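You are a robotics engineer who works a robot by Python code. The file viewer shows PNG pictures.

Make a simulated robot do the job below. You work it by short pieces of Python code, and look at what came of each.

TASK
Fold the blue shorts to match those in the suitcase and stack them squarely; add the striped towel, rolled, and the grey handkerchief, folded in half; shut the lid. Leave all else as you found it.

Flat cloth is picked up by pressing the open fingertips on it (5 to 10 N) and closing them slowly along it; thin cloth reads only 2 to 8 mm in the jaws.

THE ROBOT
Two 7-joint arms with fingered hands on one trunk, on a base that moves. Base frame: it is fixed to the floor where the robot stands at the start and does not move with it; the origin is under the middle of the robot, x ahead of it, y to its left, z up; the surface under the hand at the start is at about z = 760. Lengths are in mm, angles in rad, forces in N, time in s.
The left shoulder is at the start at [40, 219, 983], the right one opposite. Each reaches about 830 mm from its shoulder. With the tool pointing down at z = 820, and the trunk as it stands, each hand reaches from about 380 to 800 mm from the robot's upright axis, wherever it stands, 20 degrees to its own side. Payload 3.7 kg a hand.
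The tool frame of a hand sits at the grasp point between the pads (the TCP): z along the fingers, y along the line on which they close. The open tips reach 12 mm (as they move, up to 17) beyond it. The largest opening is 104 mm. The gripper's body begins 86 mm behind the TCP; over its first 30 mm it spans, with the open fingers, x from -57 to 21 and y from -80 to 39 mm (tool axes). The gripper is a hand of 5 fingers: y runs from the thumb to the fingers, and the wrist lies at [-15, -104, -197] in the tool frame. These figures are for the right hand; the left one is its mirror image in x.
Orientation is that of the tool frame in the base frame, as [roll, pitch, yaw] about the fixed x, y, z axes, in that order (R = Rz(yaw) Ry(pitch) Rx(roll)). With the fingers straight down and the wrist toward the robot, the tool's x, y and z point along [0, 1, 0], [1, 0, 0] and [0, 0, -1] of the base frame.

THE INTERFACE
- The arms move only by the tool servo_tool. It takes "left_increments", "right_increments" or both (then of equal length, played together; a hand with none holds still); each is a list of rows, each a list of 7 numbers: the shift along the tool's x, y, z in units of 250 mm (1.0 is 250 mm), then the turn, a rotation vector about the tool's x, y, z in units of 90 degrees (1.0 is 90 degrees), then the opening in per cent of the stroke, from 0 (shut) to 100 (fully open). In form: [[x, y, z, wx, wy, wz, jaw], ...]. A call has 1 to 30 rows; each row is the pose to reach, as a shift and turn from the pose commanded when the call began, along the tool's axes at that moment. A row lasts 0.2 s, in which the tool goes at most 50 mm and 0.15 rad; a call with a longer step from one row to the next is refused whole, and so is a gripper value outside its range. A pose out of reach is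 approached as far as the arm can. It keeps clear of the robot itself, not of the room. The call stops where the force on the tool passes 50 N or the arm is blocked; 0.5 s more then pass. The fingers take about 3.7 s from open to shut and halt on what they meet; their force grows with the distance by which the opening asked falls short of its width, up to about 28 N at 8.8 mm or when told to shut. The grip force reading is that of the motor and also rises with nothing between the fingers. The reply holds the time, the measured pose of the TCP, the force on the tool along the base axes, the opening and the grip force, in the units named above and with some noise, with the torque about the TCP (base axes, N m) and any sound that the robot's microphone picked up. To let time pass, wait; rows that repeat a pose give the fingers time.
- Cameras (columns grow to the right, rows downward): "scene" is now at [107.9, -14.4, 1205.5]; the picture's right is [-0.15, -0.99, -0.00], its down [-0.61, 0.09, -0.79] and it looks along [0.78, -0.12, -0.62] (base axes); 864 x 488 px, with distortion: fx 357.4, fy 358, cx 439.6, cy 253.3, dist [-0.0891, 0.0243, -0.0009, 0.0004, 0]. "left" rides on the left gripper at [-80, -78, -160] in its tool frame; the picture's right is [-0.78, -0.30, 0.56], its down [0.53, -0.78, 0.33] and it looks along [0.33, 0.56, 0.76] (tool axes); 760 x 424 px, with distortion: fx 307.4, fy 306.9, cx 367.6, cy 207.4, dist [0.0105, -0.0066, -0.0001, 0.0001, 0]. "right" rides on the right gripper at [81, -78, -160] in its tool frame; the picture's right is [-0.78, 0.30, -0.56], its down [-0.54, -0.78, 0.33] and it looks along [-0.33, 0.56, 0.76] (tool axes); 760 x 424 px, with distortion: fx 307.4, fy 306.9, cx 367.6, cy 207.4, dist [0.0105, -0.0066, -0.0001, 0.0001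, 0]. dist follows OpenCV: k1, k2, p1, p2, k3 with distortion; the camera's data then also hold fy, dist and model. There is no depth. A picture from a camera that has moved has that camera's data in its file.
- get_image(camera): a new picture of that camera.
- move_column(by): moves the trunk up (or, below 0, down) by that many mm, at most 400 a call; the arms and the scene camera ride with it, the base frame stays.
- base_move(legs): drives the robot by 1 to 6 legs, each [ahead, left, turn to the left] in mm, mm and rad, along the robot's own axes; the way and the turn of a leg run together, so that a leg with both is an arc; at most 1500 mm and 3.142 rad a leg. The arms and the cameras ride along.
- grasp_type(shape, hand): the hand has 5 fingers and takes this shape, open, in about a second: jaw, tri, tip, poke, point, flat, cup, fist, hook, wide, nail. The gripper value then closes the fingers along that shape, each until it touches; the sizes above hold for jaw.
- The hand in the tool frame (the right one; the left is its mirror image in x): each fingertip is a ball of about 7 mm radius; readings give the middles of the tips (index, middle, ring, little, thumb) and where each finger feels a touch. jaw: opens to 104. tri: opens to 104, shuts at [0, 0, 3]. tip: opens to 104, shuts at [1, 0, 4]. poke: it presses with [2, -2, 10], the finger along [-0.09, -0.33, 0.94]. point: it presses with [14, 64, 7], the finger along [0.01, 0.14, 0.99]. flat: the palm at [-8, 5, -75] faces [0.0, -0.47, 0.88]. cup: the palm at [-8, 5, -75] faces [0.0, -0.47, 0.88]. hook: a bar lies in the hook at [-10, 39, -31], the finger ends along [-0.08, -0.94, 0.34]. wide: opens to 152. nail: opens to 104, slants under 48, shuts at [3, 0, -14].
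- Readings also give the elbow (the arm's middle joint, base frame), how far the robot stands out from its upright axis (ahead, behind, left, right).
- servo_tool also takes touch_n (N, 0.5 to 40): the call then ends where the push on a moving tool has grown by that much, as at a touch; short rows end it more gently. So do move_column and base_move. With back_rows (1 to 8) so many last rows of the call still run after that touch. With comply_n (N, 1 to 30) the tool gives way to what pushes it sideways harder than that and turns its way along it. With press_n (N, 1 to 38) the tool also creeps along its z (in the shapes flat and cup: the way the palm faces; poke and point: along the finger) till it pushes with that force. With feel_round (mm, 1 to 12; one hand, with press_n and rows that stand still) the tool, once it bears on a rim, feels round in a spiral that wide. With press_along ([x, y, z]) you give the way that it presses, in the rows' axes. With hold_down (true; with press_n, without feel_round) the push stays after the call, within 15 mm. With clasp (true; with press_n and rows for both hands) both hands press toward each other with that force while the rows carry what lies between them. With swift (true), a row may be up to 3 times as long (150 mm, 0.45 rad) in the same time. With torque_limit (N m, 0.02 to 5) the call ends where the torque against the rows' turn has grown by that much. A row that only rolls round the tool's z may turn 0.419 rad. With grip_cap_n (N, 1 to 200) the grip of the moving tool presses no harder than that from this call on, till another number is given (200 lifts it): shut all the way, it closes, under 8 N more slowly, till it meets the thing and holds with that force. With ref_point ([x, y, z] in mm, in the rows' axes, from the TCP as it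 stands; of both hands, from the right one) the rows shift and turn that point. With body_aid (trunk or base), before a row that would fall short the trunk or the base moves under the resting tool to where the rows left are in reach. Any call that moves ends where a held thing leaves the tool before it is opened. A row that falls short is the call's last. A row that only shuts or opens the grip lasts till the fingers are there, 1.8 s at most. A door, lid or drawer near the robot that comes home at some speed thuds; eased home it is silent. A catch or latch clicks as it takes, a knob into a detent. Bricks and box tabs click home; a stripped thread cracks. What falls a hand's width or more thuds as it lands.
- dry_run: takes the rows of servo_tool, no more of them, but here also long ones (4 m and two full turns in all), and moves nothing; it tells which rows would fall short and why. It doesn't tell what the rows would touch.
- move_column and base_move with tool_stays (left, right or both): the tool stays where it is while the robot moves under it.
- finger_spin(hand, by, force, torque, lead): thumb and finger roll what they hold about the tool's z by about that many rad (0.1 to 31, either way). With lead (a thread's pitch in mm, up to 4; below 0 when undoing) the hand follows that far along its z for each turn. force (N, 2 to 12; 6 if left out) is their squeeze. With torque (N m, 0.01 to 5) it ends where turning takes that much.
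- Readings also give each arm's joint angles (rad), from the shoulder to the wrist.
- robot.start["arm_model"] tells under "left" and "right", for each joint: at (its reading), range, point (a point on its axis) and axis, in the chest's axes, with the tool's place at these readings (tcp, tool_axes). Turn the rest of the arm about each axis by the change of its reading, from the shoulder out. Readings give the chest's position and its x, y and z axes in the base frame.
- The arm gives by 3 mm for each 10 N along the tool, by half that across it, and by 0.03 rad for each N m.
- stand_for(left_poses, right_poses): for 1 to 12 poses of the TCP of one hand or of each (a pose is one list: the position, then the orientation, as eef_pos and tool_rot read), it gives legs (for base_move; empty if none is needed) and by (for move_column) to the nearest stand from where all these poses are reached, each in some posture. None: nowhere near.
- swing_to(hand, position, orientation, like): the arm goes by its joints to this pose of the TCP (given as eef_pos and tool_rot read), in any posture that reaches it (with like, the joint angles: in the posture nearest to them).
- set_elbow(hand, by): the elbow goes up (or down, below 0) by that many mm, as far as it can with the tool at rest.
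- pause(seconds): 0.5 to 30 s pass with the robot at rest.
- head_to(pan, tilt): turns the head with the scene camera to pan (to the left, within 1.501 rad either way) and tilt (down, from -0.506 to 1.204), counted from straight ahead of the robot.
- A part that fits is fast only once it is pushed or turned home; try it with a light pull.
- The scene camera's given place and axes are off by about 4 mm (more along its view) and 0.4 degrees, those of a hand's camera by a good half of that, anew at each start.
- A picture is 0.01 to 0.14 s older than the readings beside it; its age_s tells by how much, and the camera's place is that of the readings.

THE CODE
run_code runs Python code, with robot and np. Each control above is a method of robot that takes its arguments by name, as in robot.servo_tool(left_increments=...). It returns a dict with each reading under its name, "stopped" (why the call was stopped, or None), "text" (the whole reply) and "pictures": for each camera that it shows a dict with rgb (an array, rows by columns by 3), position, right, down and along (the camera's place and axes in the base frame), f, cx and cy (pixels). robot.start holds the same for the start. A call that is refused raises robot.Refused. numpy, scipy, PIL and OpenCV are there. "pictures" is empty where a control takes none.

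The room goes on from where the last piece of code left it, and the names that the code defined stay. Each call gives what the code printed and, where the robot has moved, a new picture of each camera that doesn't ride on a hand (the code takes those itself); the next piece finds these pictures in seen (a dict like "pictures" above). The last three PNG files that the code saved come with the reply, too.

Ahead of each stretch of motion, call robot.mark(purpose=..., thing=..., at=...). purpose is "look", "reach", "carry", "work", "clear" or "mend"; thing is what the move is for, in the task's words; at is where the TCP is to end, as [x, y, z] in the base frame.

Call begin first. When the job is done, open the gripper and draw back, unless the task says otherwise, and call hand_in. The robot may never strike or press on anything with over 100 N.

Request:
begin()

```text
The code runs in /workdir/runs/start0.
time_s: 0.0
left_eef_pos: [541.5, 77.4, 938.3]
left_tool_rot: [-3.138, -0.007, 1.572]
left_wrist_force: [0.0, 0.0, 0.0]
left_ft_torque: [0.0, 0.0, 0.0]
left_grip_width: 103.7
left_finger_force: 0.1
left_shape: jaw
left_fingertips: [[-6.1, 58.2, 2.8], [11.1, 58.2, 3.9], [27.8, 60.0, 0.1], [42.0, 57.7, -19.1], [-0.1, -58.6, 1.8]]
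left_joint angles: [1.667, 0.447, -1.194, 1.648, 1.086, -1.719, 1.07]
left_elbow: [332.1, 338.9, 1018.1]
right_eef_pos: [457.7, -318.7, 924.4]
right_tool_rot: [-3.141, -0.003, 1.576]
right_wrist_force: [0.0, 0.0, 0.0]
right_ft_torque: [0.0, 0.0, 0.0]
right_grip_width: 103.7
right_finger_force: 0.0
right_shape: jaw
right_fingertips: [[6.3, 58.0, 3.2], [-10.6, 59.4, 4.4], [-28.3, 59.0, -0.1], [-42.8, 57.4, -19.0], [-0.8, -58.9, 2.8]]
right_joint angles: [-0.202, 2.196, 0.332, 2.012, 1.733, -0.859, 0.745]
right_elbow: [97.1, -471.9, 1166.0]
trunk travel left (down, up): [-219.0, 252.0]
robot x, y, heading: [0.5, -0.5, -0.001]
stands out: [620.0, 430.0, 410.0, 550.0]
chest position: [1.3, -1.1, 982.0]
chest axes: [[1.0, 0.0, -0.0012], [0.0, 1.0, 0.0011], [0.0012, -0.0011, 1.0]]
head pan, tilt: [-0.15, 0.661]
at 0 s; pictures: scene
```

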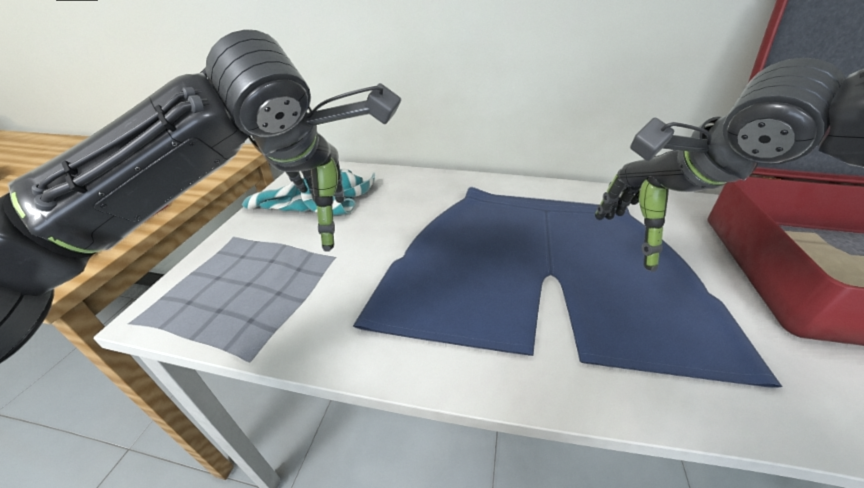

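```python
import numpy as np, cv2
from PIL import Image
print(robot.start.keys())
print({k:(v if k!='rgb' else v.shape) for k,v in robot.start['pictures']['scene'].items()})
pics={}
for c in ['scene','left','right']:
    r=robot.get_image(camera=c)
    p=r['pictures'][c]; pics[c]=p
    print(c,{k:v for k,v in p.items() if k!='rgb'})
    im=Image.fromarray(p['rgb']); im=im.resize((im.width*2,im.height*2),Image.LANCZOS); im.save(f'{c}0.png')
print(robot.start['arm_model'])
print([m for m in dir(robot) if not m.startswith('_')])
```

```text
dict_keys(['stopped', 'text', 'time_s', 'left_eef_pos', 'left_tool_rot', 'left_wrist_force', 'left_ft_torque', 'left_grip_width', 'left_finger_force', 'left_shape', 'left_fingertips', 'left_joint angles', 'left_elbow', 'right_eef_pos', 'right_tool_rot', 'right_wrist_force', 'right_ft_torque', 'right_grip_width', 'right_finger_force', 'right_shape', 'right_fingertips', 'right_joint angles', 'right_elbow', 'trunk travel left (down, up)', 'robot x, y, heading', 'stands out', 'chest position', 'chest axes', 'head pan, tilt', 'pictures', 'arm_model'])
{'position': array([ 107.9,  -14.4, 1205.5]), 'right': array([-1.498e-01, -9.887e-01, -9.000e-04]), 'down': array([-0.6081,  0.0928, -0.7884]), 'along': array([ 0.7796, -0.1176, -0.6152]), 'f': 357.4, 'cx': 439.6, 'cy': 253.3, 'fy': 358.0, 'dist': array([-0.0891,  0.0243, -0.0009,  0.0004,  0.    ]), 'model': 'radial', 'age_s': 0.031, 'rgb': (488, 864, 3)}
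scene {'position': array([ 107.9,  -14.4, 1205.5]), 'right': array([-1.498e-01, -9.887e-01, -9.000e-04]), 'down': array([-0.6081,  0.0928, -0.7884]), 'along': array([ 0.7796, -0.1176, -0.6152]), 'f': 357.4, 'cx': 439.6, 'cy': 253.3, 'fy': 358.0, 'dist': array([-0.0891,  0.0243, -0.0009,  0.0004,  0.    ]), 'model': 'radial', 'age_s': 0.031}
left {'position': array([ 464.6,   -5.1, 1097.6]), 'right': array([-0.2977, -0.7728, -0.5606]), 'down': array([-0.7789,  0.536 , -0.3254]), 'along': array([ 0.552 ,  0.3398, -0.7615]), 'f': 307.4, 'cx': 367.6, 'cy': 207.4, 'fy': 306.9, 'dist': array([ 0.0105, -0.0066, -0.0001,  0.0001,  0.    ]), 'model': 'radial', 'age_s': 0.039}
right {'position': array([ 379.3, -239. , 1084.7]), 'right': array([ 0.2998, -0.7765,  0.5543]), 'down': array([-0.774 , -0.5376, -0.3344]), 'along': array([ 0.5576, -0.3287, -0.7622]), 'f': 307.4, 'cx': 367.6, 'cy': 207.4, 'fy': 306.9, 'dist': array([ 0.0105, -0.0066, -0.0001,  0.0001,  0.    ]), 'model': 'radial', 'age_s': 0.012}
{'left': {'at': [1.66766, 0.44646, -1.19328, 1.64811, 1.08577, -1.71828, 1.07024], 'range': [[-1.15192, 2.96706], [-0.40143, 2.56563], [-2.56563, 2.56563], [0.03491, 2.51327], [-2.86234, 2.86234], [-2.00713, 2.00713], [-3.00197, 3.00197]], 'point': [[38.8, 151.7, 0.5], [38.8, 220.2, 0.4], [124.2, 261.3, 8.8], [330.8, 340.4, 36.4], [376.7, 266.3, 76.2], [435.0, 93.3, 155.6], [468.1, 93.6, 111.6]], 'axis': [[0.0, -1.0, 0.0011], [-0.0979, 0.0011, 0.9952], [-0.8976, -0.4319, -0.0878], [0.2494, -0.3334, -0.9092], [-0.293, 0.8689, -0.399], [-0.7004, -0.4791, -0.5291], [-0.6008, -0.0047, 0.7994]], 'slides': [False, False, False, False, False, False, False], 'tcp': [539.2, 79.4, -41.9], 'tool_axes': [[-0.0021, 1.0, 0.0043], [1.0, 0.0021, -0.0013], [-0.0013, 0.0043, -1.0]]}, 'right': {'at':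 [-0.20246, 2.19632, 0.33074, 2.01324, 1.73346, -0.85905, 0.7456], 'range': [[-1.15192, 2.96706], [-0.40143, 2.56563], [-2.56563, 2.56563], [0.03491, 2.51327], [-2.86234, 2.86234], [-2.00713, 2.00713], [-3.00197, 3.00197]], 'point': [[38.8, -149.6, 0.8], [38.8, -218.1, 0.9], [49.9, -295.2, 55.5], [95.5, -471.2, 184.5], [184.2, -435.6, 178.2], [350.5, -332.4, 141.7], [383.7, -332.1, 97.8]], 'axis': [[0.0, -1.0, 0.0011], [-0.9798, 0.0002, 0.1998], [0.117, -0.8101, 0.5746], [-0.1651, 0.5546, 0.8156], [0.8349, 0.5187, -0.1838], [0.5448, -0.7318, 0.4094], [0.6043, 0.0042, -0.7967]], 'slides': [False, False, False, False, False, False, False], 'tcp': [455.4, -316.6, -55.2], 'tool_axes': [[-0.0058, 1.0, 0.0008], [1.0, 0.0058, 0.0032], [0.0032, 0.0009, -1.0]]}}
['Refused', 'start']
at 0 s; pictures: scene0.png, left0.png, right0.png
```

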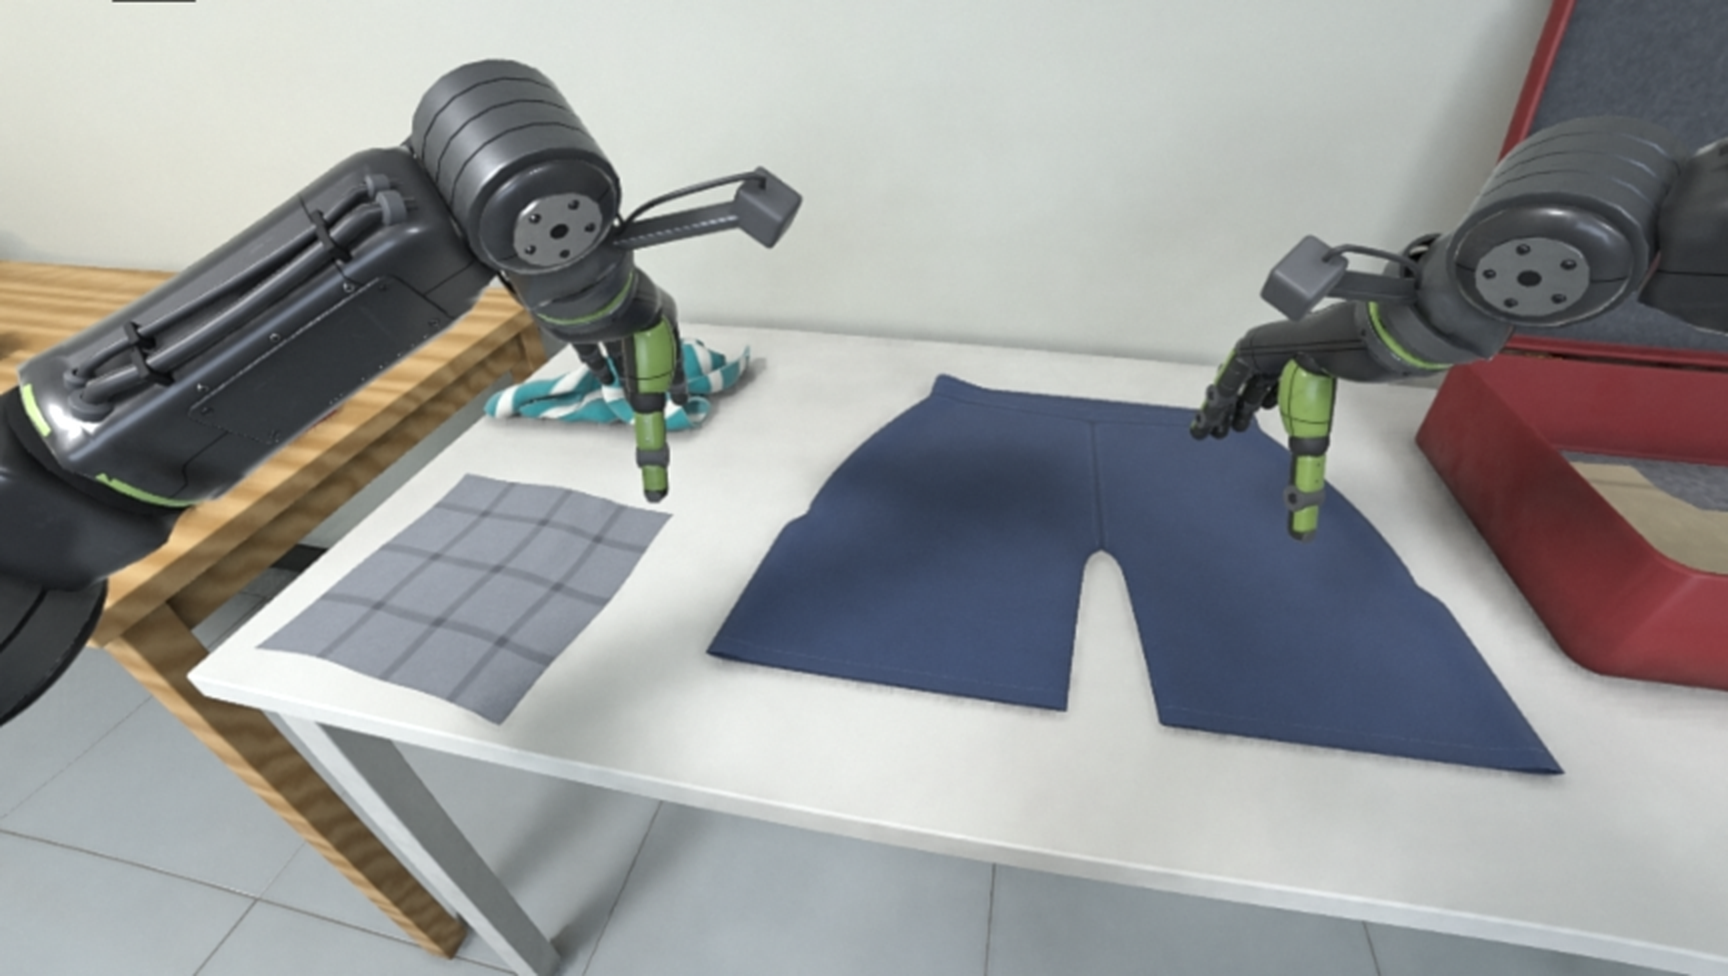

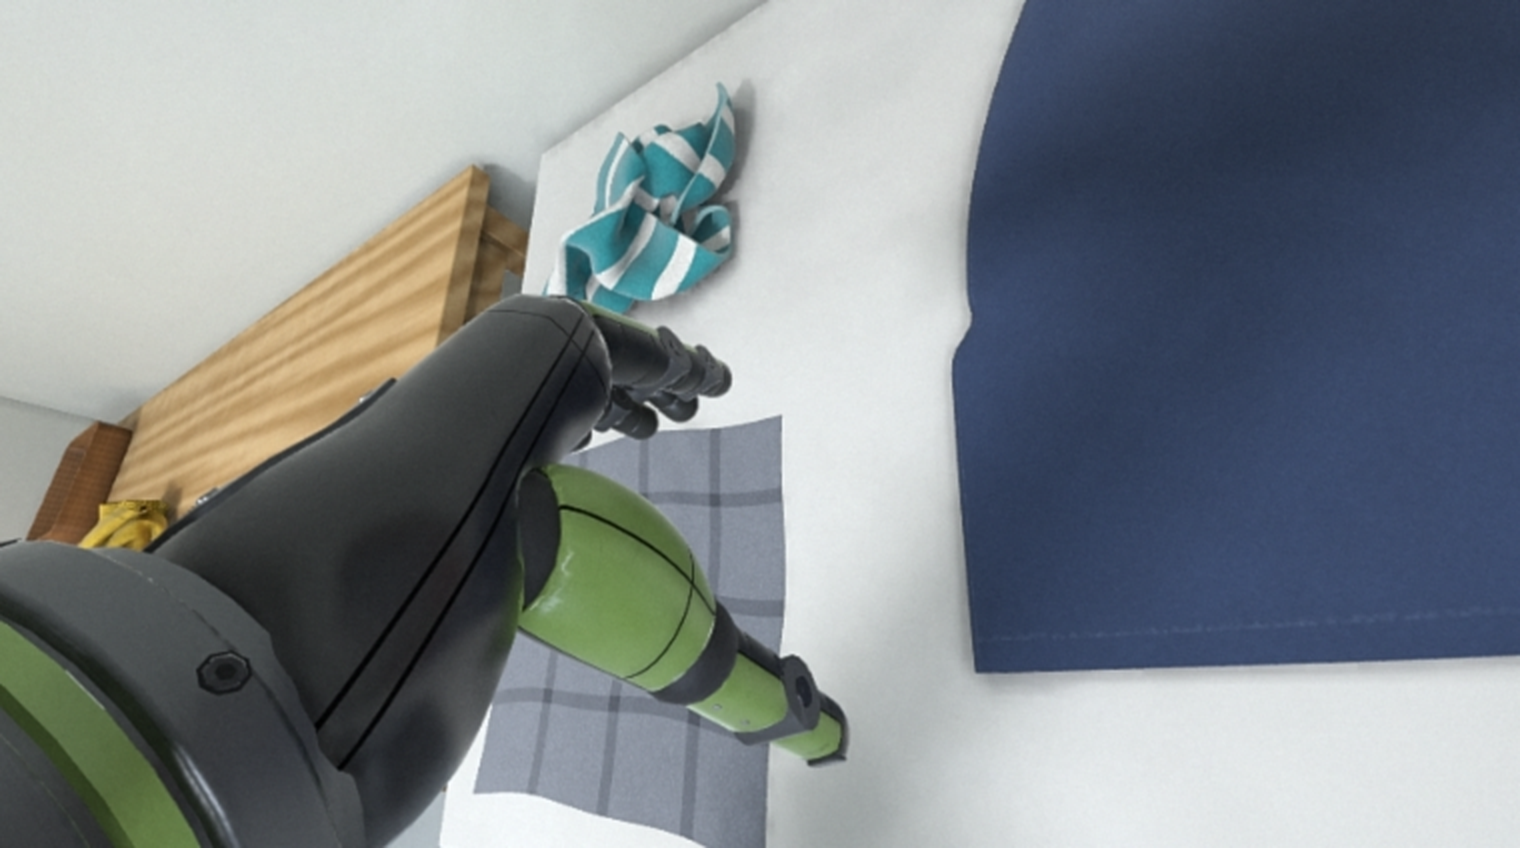

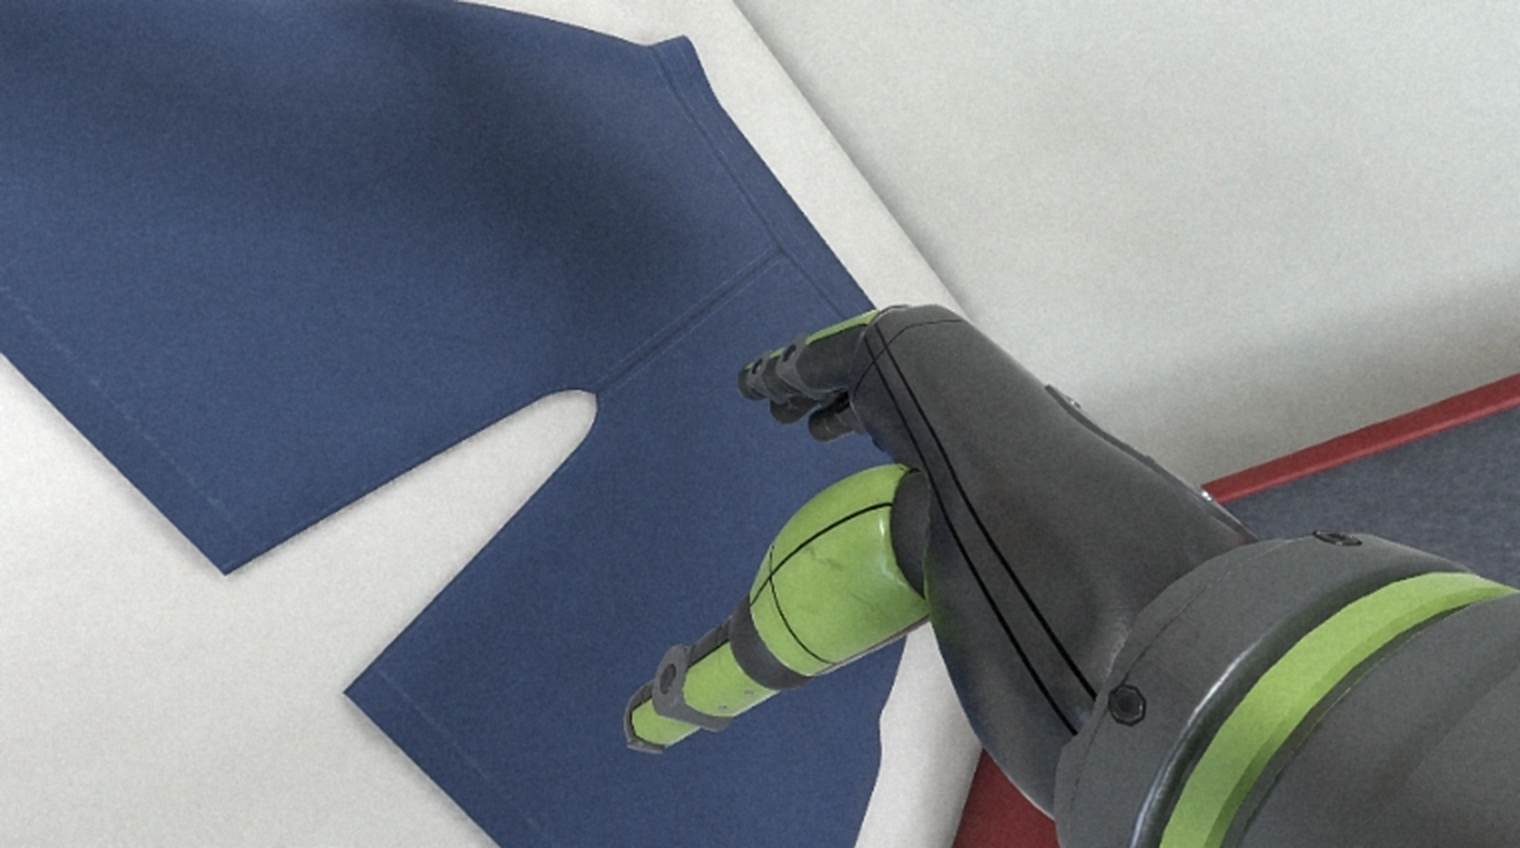

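```python
from scipy.spatial.transform import Rotation as Rot, Slerp
from PIL import ImageDraw
def K(p): return np.array([[p['f'],0,p['cx']],[0,p.get('fy',p['f']),p['cy']],[0,0,1.]])
def Rc(p):
    M=np.array([p['right'],p['down'],p['along']]).T
    u,s,vt=np.linalg.svd(M); return u@vt
def ray(p,uv):
    n=cv2.undistortPointsIter(np.array([[uv]],float),K(p),np.array(p['dist']),None,None,(3,50,1e-9))[0,0]
    d=Rc(p)@np.array([n[0],n[1],1.]); return d/np.linalg.norm(d)
def unp(p,uv,z=760):
    d=ray(p,uv); o=np.array(p['position']); return o+d*(z-o[2])/d[2]
def proj(p,X):
    X=np.atleast_2d(np.array(X,float)); c=(X-np.array(p['position']))@Rc(p)
    x=c[:,0]/c[:,2]; y=c[:,1]/c[:,2]; k1,k2,p1,p2,k3=p['dist']; r2=x*x+y*y
    rad=1+k1*r2+k2*r2**2+k3*r2**3
    xd=x*rad+2*p1*x*y+p2*(r2+2*x*x); yd=y*rad+p1*(r2+2*y*y)+2*p2*x*y
    uv=np.stack([p['f']*xd+p['cx'],p.get('fy',p['f'])*yd+p['cy']],1)
    uv[(c[:,2]<1)|(r2>3.5)]=-1e4
    return uv
def tri(obs):
    A=np.zeros((3,3));b=np.zeros(3)
    for p,uv in obs:
        d=ray(p,uv);M=np.eye(3)-np.outer(d,d);A+=M;b+=M@np.array(p['position'])
    X=np.linalg.solve(A,b)
    return X,[float(np.linalg.norm(np.cross(X-np.array(p['position']),ray(p,uv)))) for p,uv in obs]
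def ortho(p,name,xr=(250,900),yr=(-700,500),z=760,s=1.3,grid=50,pts=None,gain=1.0):
    W=int((yr[1]-yr[0])*s);H=int((xr[1]-xr[0])*s)
    yy,xx=np.meshgrid(yr[1]-np.arange(W)/s,xr[1]-np.arange(H)/s)
    uv=proj(p,np.stack([xx.ravel(),yy.ravel(),np.full(xx.size,z)],1)).astype(np.float32)
    im=cv2.remap(p['rgb'],uv[:,0].reshape(H,W),uv[:,1].reshape(H,W),cv2.INTER_CUBIC)
    if gain!=1: im=(255*(im/255.)**(1/gain)).astype(np.uint8)
    I=Image.fromarray(im);d=ImageDraw.Draw(I,'RGBA')
    if grid:
        for x in range(int(np.ceil(xr[0]/grid))*grid,xr[1]+1,grid):
            v=(xr[1]-x)*s;d.line([(0,v),(W,v)],fill=(255,255,0,70));d.text((2,v+1),str(x),fill=(255,0,0,255))
        for y in range(int(np.ceil(yr[0]/grid))*grid,yr[1]+1,grid):
            u=(yr[1]-y)*s;d.line([(u,0),(u,H)],fill=(255,255,0,70));d.text((u+2,2),str(y),fill=(255,0,0,255))
    for q in (pts or []):
        u=(yr[1]-q[1])*s;v=(xr[1]-q[0])*s;d.ellipse([u-3,v-3,u+3,v+3],outline=(255,0,255,255))
    if name: I.save(name)
    return I
def show(p,name,s=2,box=None,gain=1.0,pts=None):
    im=p['rgb']
    if gain!=1: im=(255*(im/255.)**(1/gain)).astype(np.uint8)
    I=Image.fromarray(im); o=(0,0)
    if box: I=I.crop(box); o=box[:2]
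    I=I.resize((int(I.width*s),int(I.height*s)),Image.LANCZOS)
    if pts is not None:
        d=ImageDraw.Draw(I)
        for uv in proj(p,pts):
            u=(uv[0]+.5-o[0])*s;v=(uv[1]+.5-o[1])*s;d.ellipse([u-3,v-3,u+3,v+3],outline=(255,0,255))
    I.save(name)
def cam(c): return robot.get_image(camera=c)['pictures'][c]
np.set_printoptions(precision=1,suppress=True,linewidth=160)
ortho(pics['scene'],'o0.png')
robot.mark(purpose='look',thing='suitcase',at=[457.7,-318.7,924.4])
r=robot.head_to(pan=-0.95,tilt=0.55)
s1=cam('scene'); show(s1,'s1.png')
```

```text
at 2 s; pictures: scene, o0.png, s1.png
```

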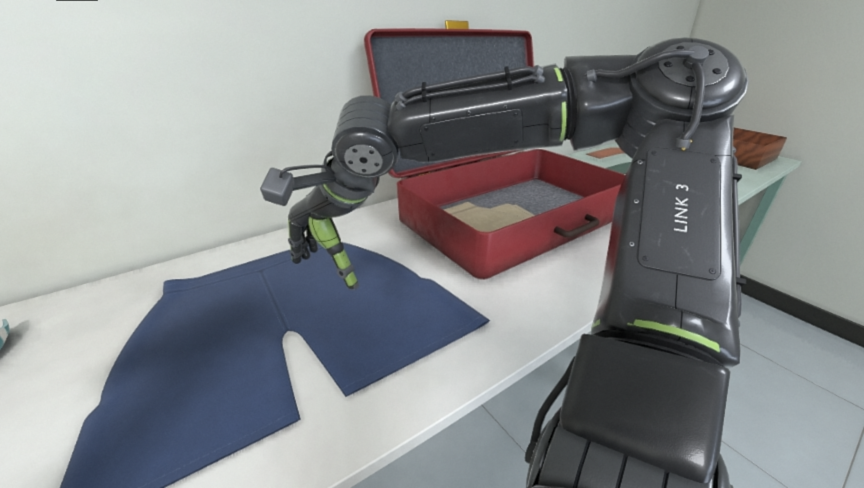

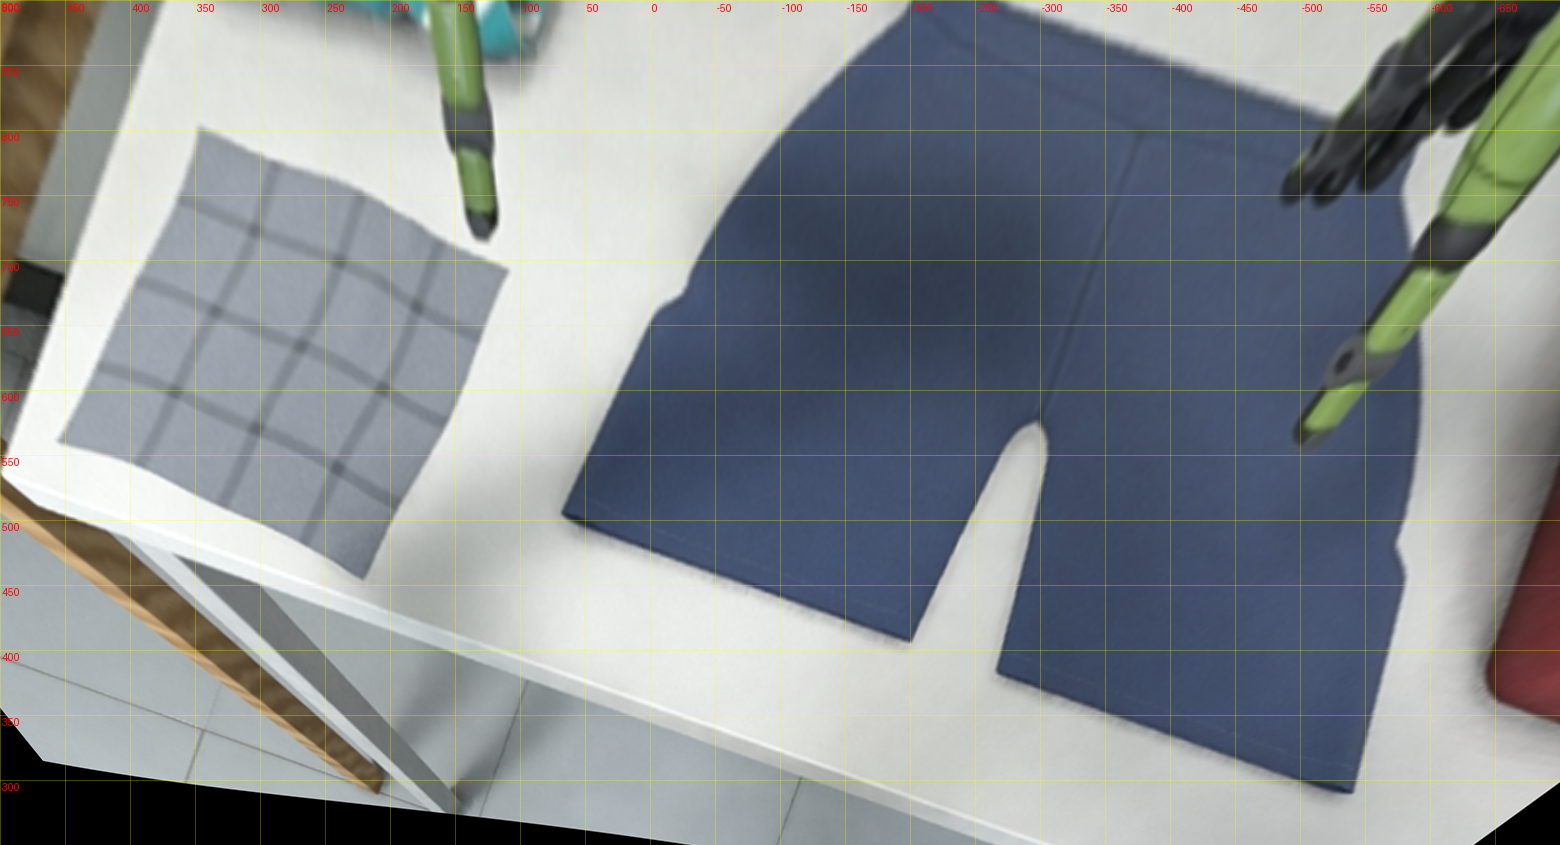

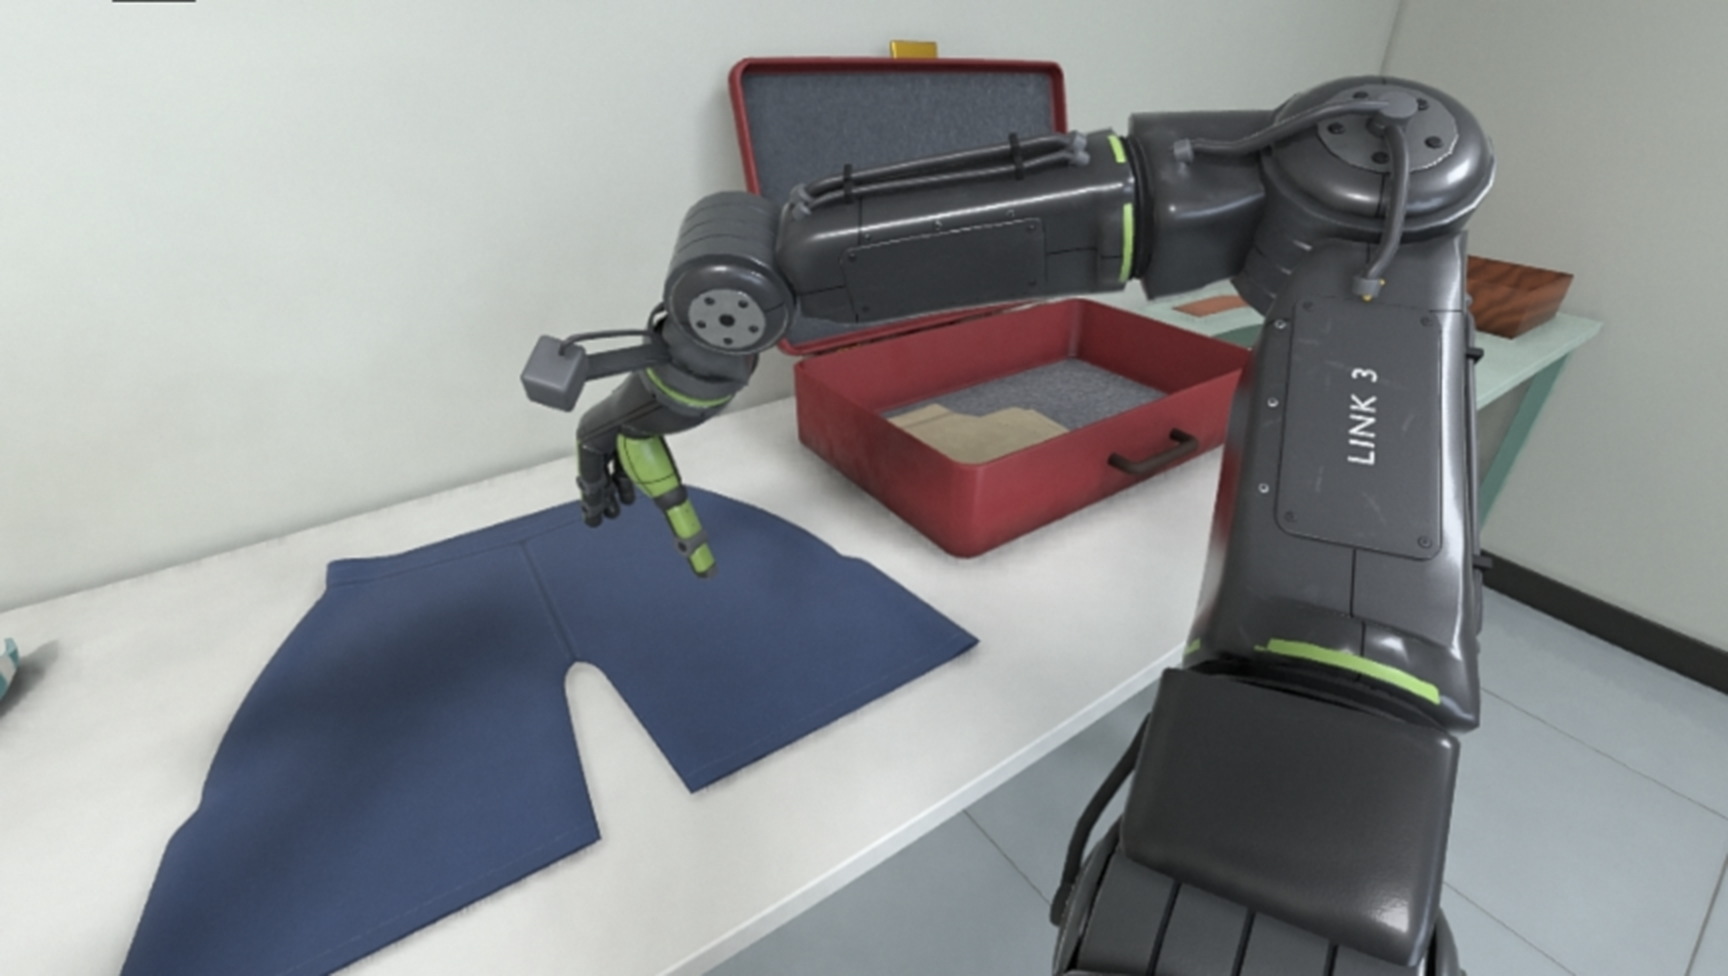

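```python
s0=pics['scene'];L0=pics['left'];R0=pics['right']
def h(u,v): return ((u+.5)/2-.5,(v+.5)/2-.5)
print('hemL out',tri([(s0,h(707,652)),(L0,h(976,672))]))
print('hemL in',tri([(s0,h(1067,710)),(R0,h(226,574))]))
print('hemR in',tri([(s0,h(1162,724)),(R0,h(344,692))]))
print('hank',tri([(s0,h(672,515)),(L0,h(781,415))]))
print('hank2',tri([(s0,h(258,648)),(L0,h(474,793))]))
print('waist',tri([(s0,h(941,375)),(R0,h(688,37))]))
for uv in [(190,677),(1728,962)]: print('edge',unp(s0,h(*uv)))
for uv in [(700,960),(1190,645)]: print('edge1',unp(s1,h(*uv)))
for uv in [(700,324),(1430,388)]: print('back',unp(s0,h(*uv)))
ortho(s1,'o1.png',xr=(-200,1100),yr=(-1500,100),s=1,grid=100)
show(s1,'z1.png',s=6,box=(380,130,640,290))
```

```text
hemL out (array([496.9,  68.7, 770. ]), [3.0815366483579387, 3.0815366483580005])
hemL in (array([ 405. , -197.9,  765.2]), [2.0084074651839536, 2.0084074651840056])
hemR in (array([ 381.9, -261.3,  765.2]), [3.65039100427695, 3.650391004276975])
hank (array([681.5, 108.8, 768.3]), [1.90942359978744, 1.9094235997873987])
hank2 (array([556.1, 450.5, 764.8]), [1.7376660192063729, 1.7376660192063131])
waist (array([ 879.8, -208.1,  790.6]), [2.6159614394344235, 2.615961439434344])
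edge [533.  495.3 760. ]
edge [ 171.3 -523.2  760. ]
edge1 [ 286.8 -183.4  760. ]
edge1 [ 124.  -644.8  760. ]
back [1164.1  104.6  760. ]
back [ 819.5 -883.5  760. ]
at 2 s; pictures: o1.png, z1.png
```

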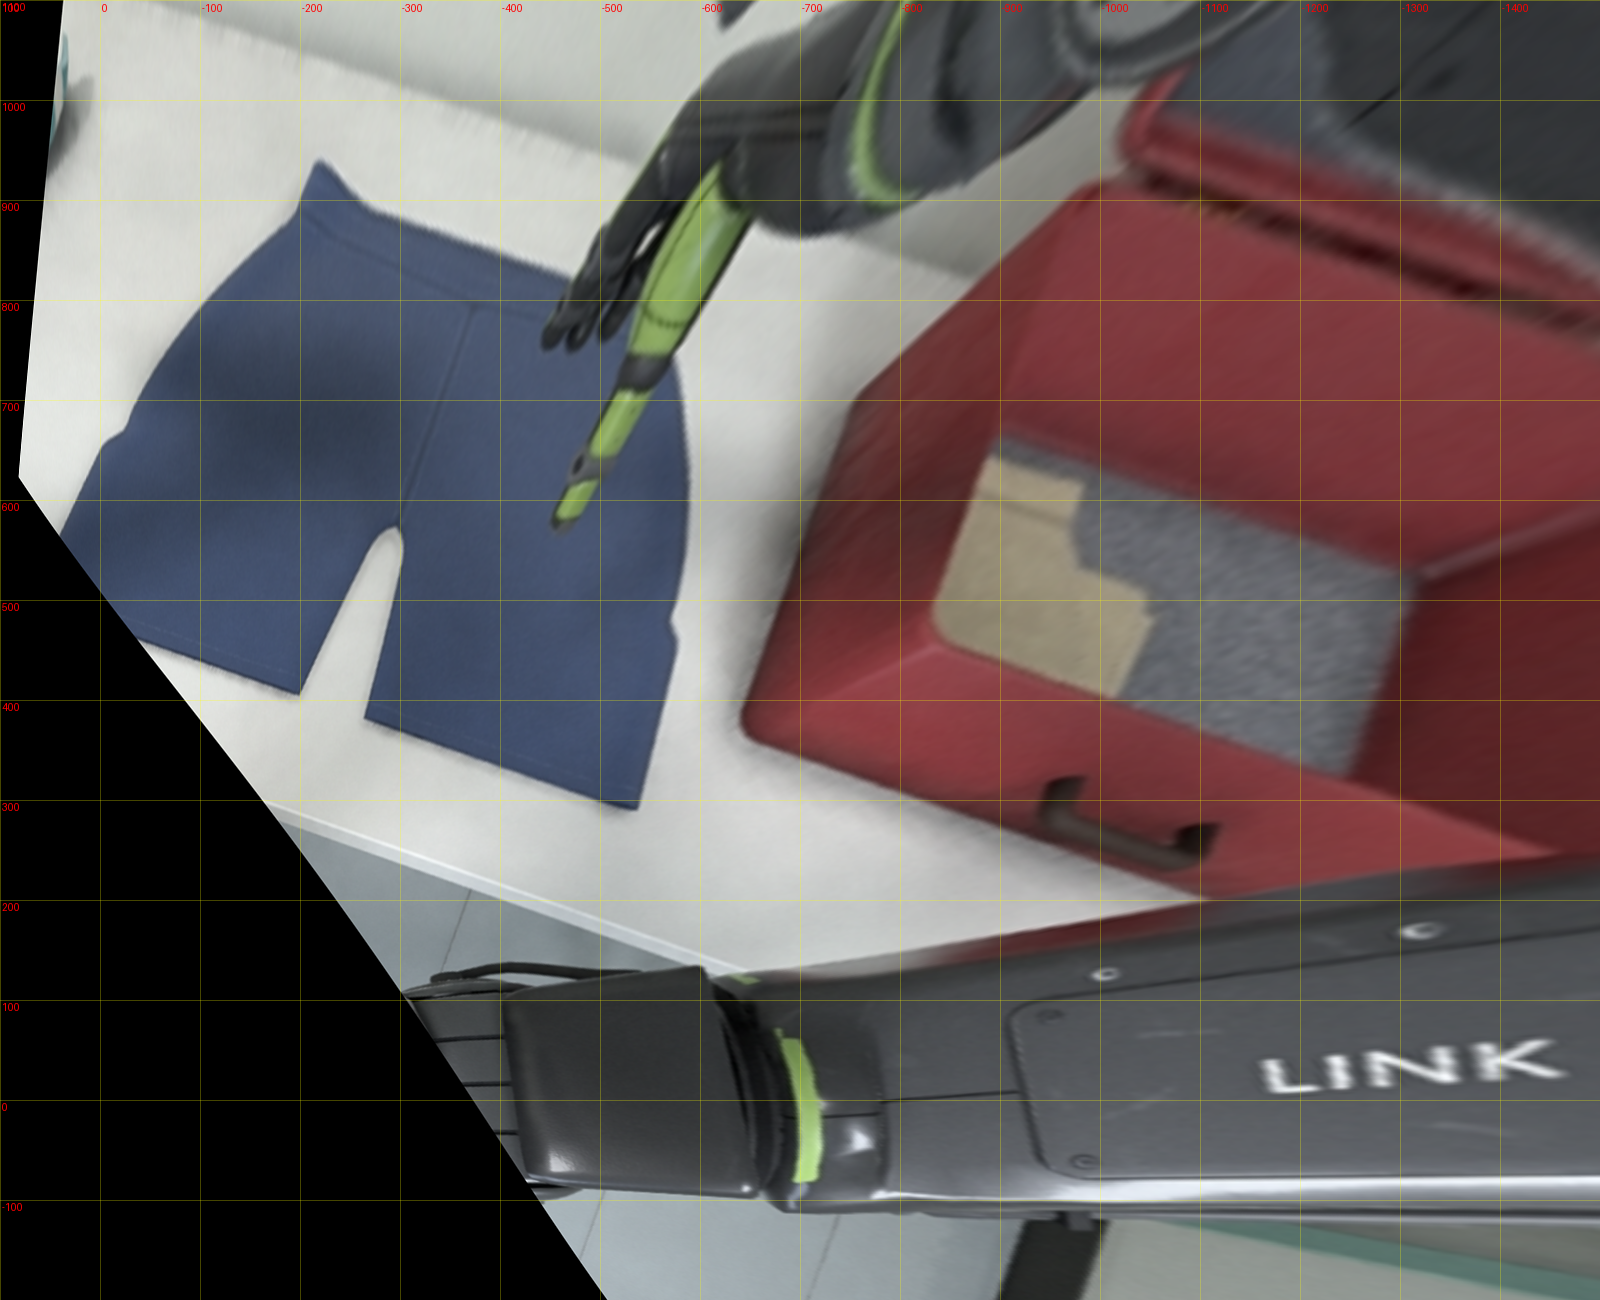

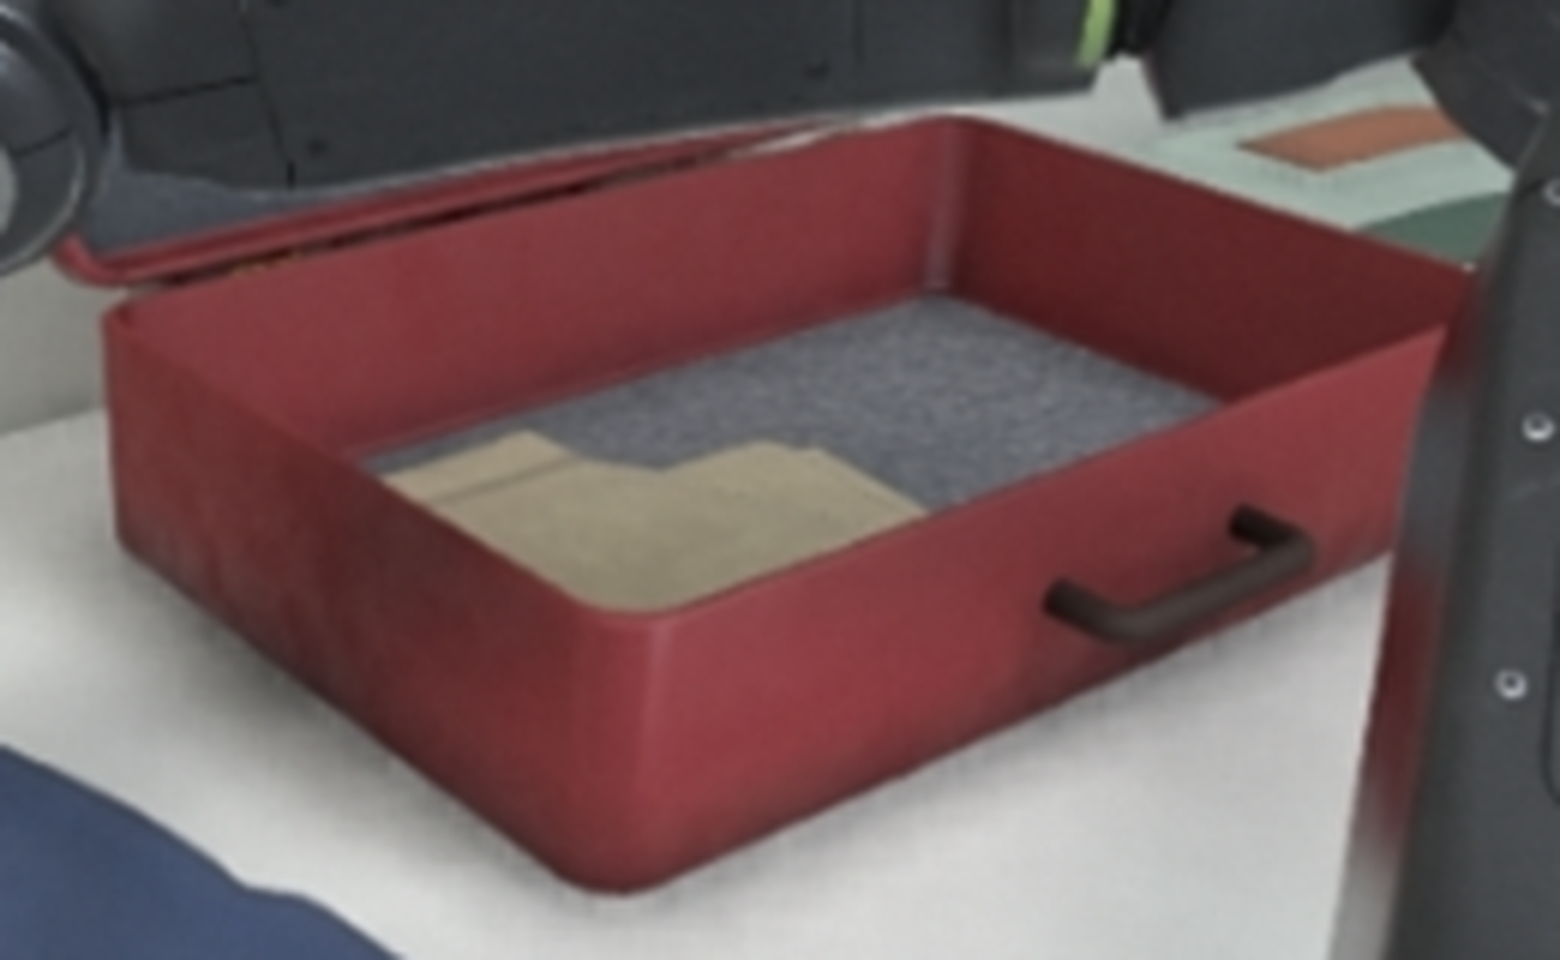

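```python
TH=np.radians(-19.5)
RT=Rot.from_euler('z',TH).as_matrix()   # table -> base
def B(t): return RT@np.array(t,float)
def T(b): return RT.T@np.array(b,float)
def Tcam(p):
    q=dict(p)
    for k in ['position','right','down','along']: q[k]=T(p[k])
    return q
def cam(c): return Tcam(robot.get_image(camera=c)['pictures'][c])
S0,S1,L0,R0=Tcam(s0),Tcam(s1),Tcam(pics['left']),Tcam(pics['right'])
last=r
def basepose(r=None):
    r=r or last
    x,y,hd=r['robot x, y, heading']; t=T([x,y,0]); return t[0],t[1],hd-TH
def leg_to(u,v,hd=0):
    u0,v0,h0=basepose(); d=np.array([u-u0,v-v0]); c,s=np.cos(h0),np.sin(h0)
    d=np.array([c*d[0]+s*d[1],-s*d[0]+c*d[1]]); a=hd-h0
    if abs(a)>1e-4:
        M=np.array([[np.sin(a),-(1-np.cos(a))],[1-np.cos(a),np.sin(a)]])/a
        d=np.linalg.solve(M,d)
    return [float(d[0]),float(d[1]),float(a)]
robot.mark(purpose='look',thing='shorts in the suitcase',at=[457.7,-318.7,1150])
last=robot.move_column(by=230)
last=robot.base_move(legs=[leg_to(50,-330)])
print(last['text']);print(basepose())
last=robot.head_to(pan=-0.45,tilt=0.9)
S2=cam('scene'); show(S2,'s2.png')
ortho(S2,'o2.png',xr=(300,1100),yr=(-1150,50),s=1.3,z=775)
```

```text
time_s: 8.0
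left_eef_pos: [472.0, -444.0, 1168.6]
left_tool_rot: [-3.136, -0.009, 1.234]
left_wrist_force: [-0.1, -0.3, 0.2]
left_ft_torque: [0.03, 0.01, 0.01]
left_grip_width: 103.7
left_finger_force: 0.1
left_shape: jaw
left_fingertips: [[-6.1, 58.2, 2.8], [11.1, 58.2, 3.9], [27.8, 60.0, 0.1], [42.0, 57.7, -19.1], [-0.1, -58.6, 1.8]]
left_joint angles: [1.67, 0.447, -1.192, 1.651, 1.087, -1.723, 1.072]
left_elbow: [362.0, -125.9, 1248.1]
right_eef_pos: [261.4, -789.6, 1153.9]
right_tool_rot: [-3.141, -0.005, 1.238]
right_wrist_force: [-0.4, -0.2, 0.4]
right_ft_torque: [0.02, -0.02, 0.02]
right_grip_width: 103.7
right_finger_force: 0.1
right_shape: jaw
right_fingertips: [[6.3, 58.0, 3.2], [-10.6, 59.4, 4.4], [-28.3, 59.0, -0.1], [-42.8, 57.4, -19.0], [-0.8, -58.9, 2.8]]
right_joint angles: [-0.195, 2.196, 0.328, 2.014, 1.738, -0.86, 0.744]
right_elbow: [-131.0, -812.9, 1394.8]
trunk travel left (down, up): [-449.0, 23.0]
robot x, y, heading: [-67.2, -334.6, -0.334]
stands out: [620.0, 310.0, 410.0, 560.0]
chest position: [-62.7, -338.7, 1211.1]
chest axes: [[0.9432, -0.3323, -0.0021], [0.3323, 0.9432, 0.0021], [0.0013, -0.0027, 1.0]]
head pan, tilt: [-0.949, 0.552]
(np.float64(48.34626689822536), np.float64(-337.83966385995234), np.float64(0.006339204138894217))
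at 9 s; pictures: scene, s2.png, o2.png
```

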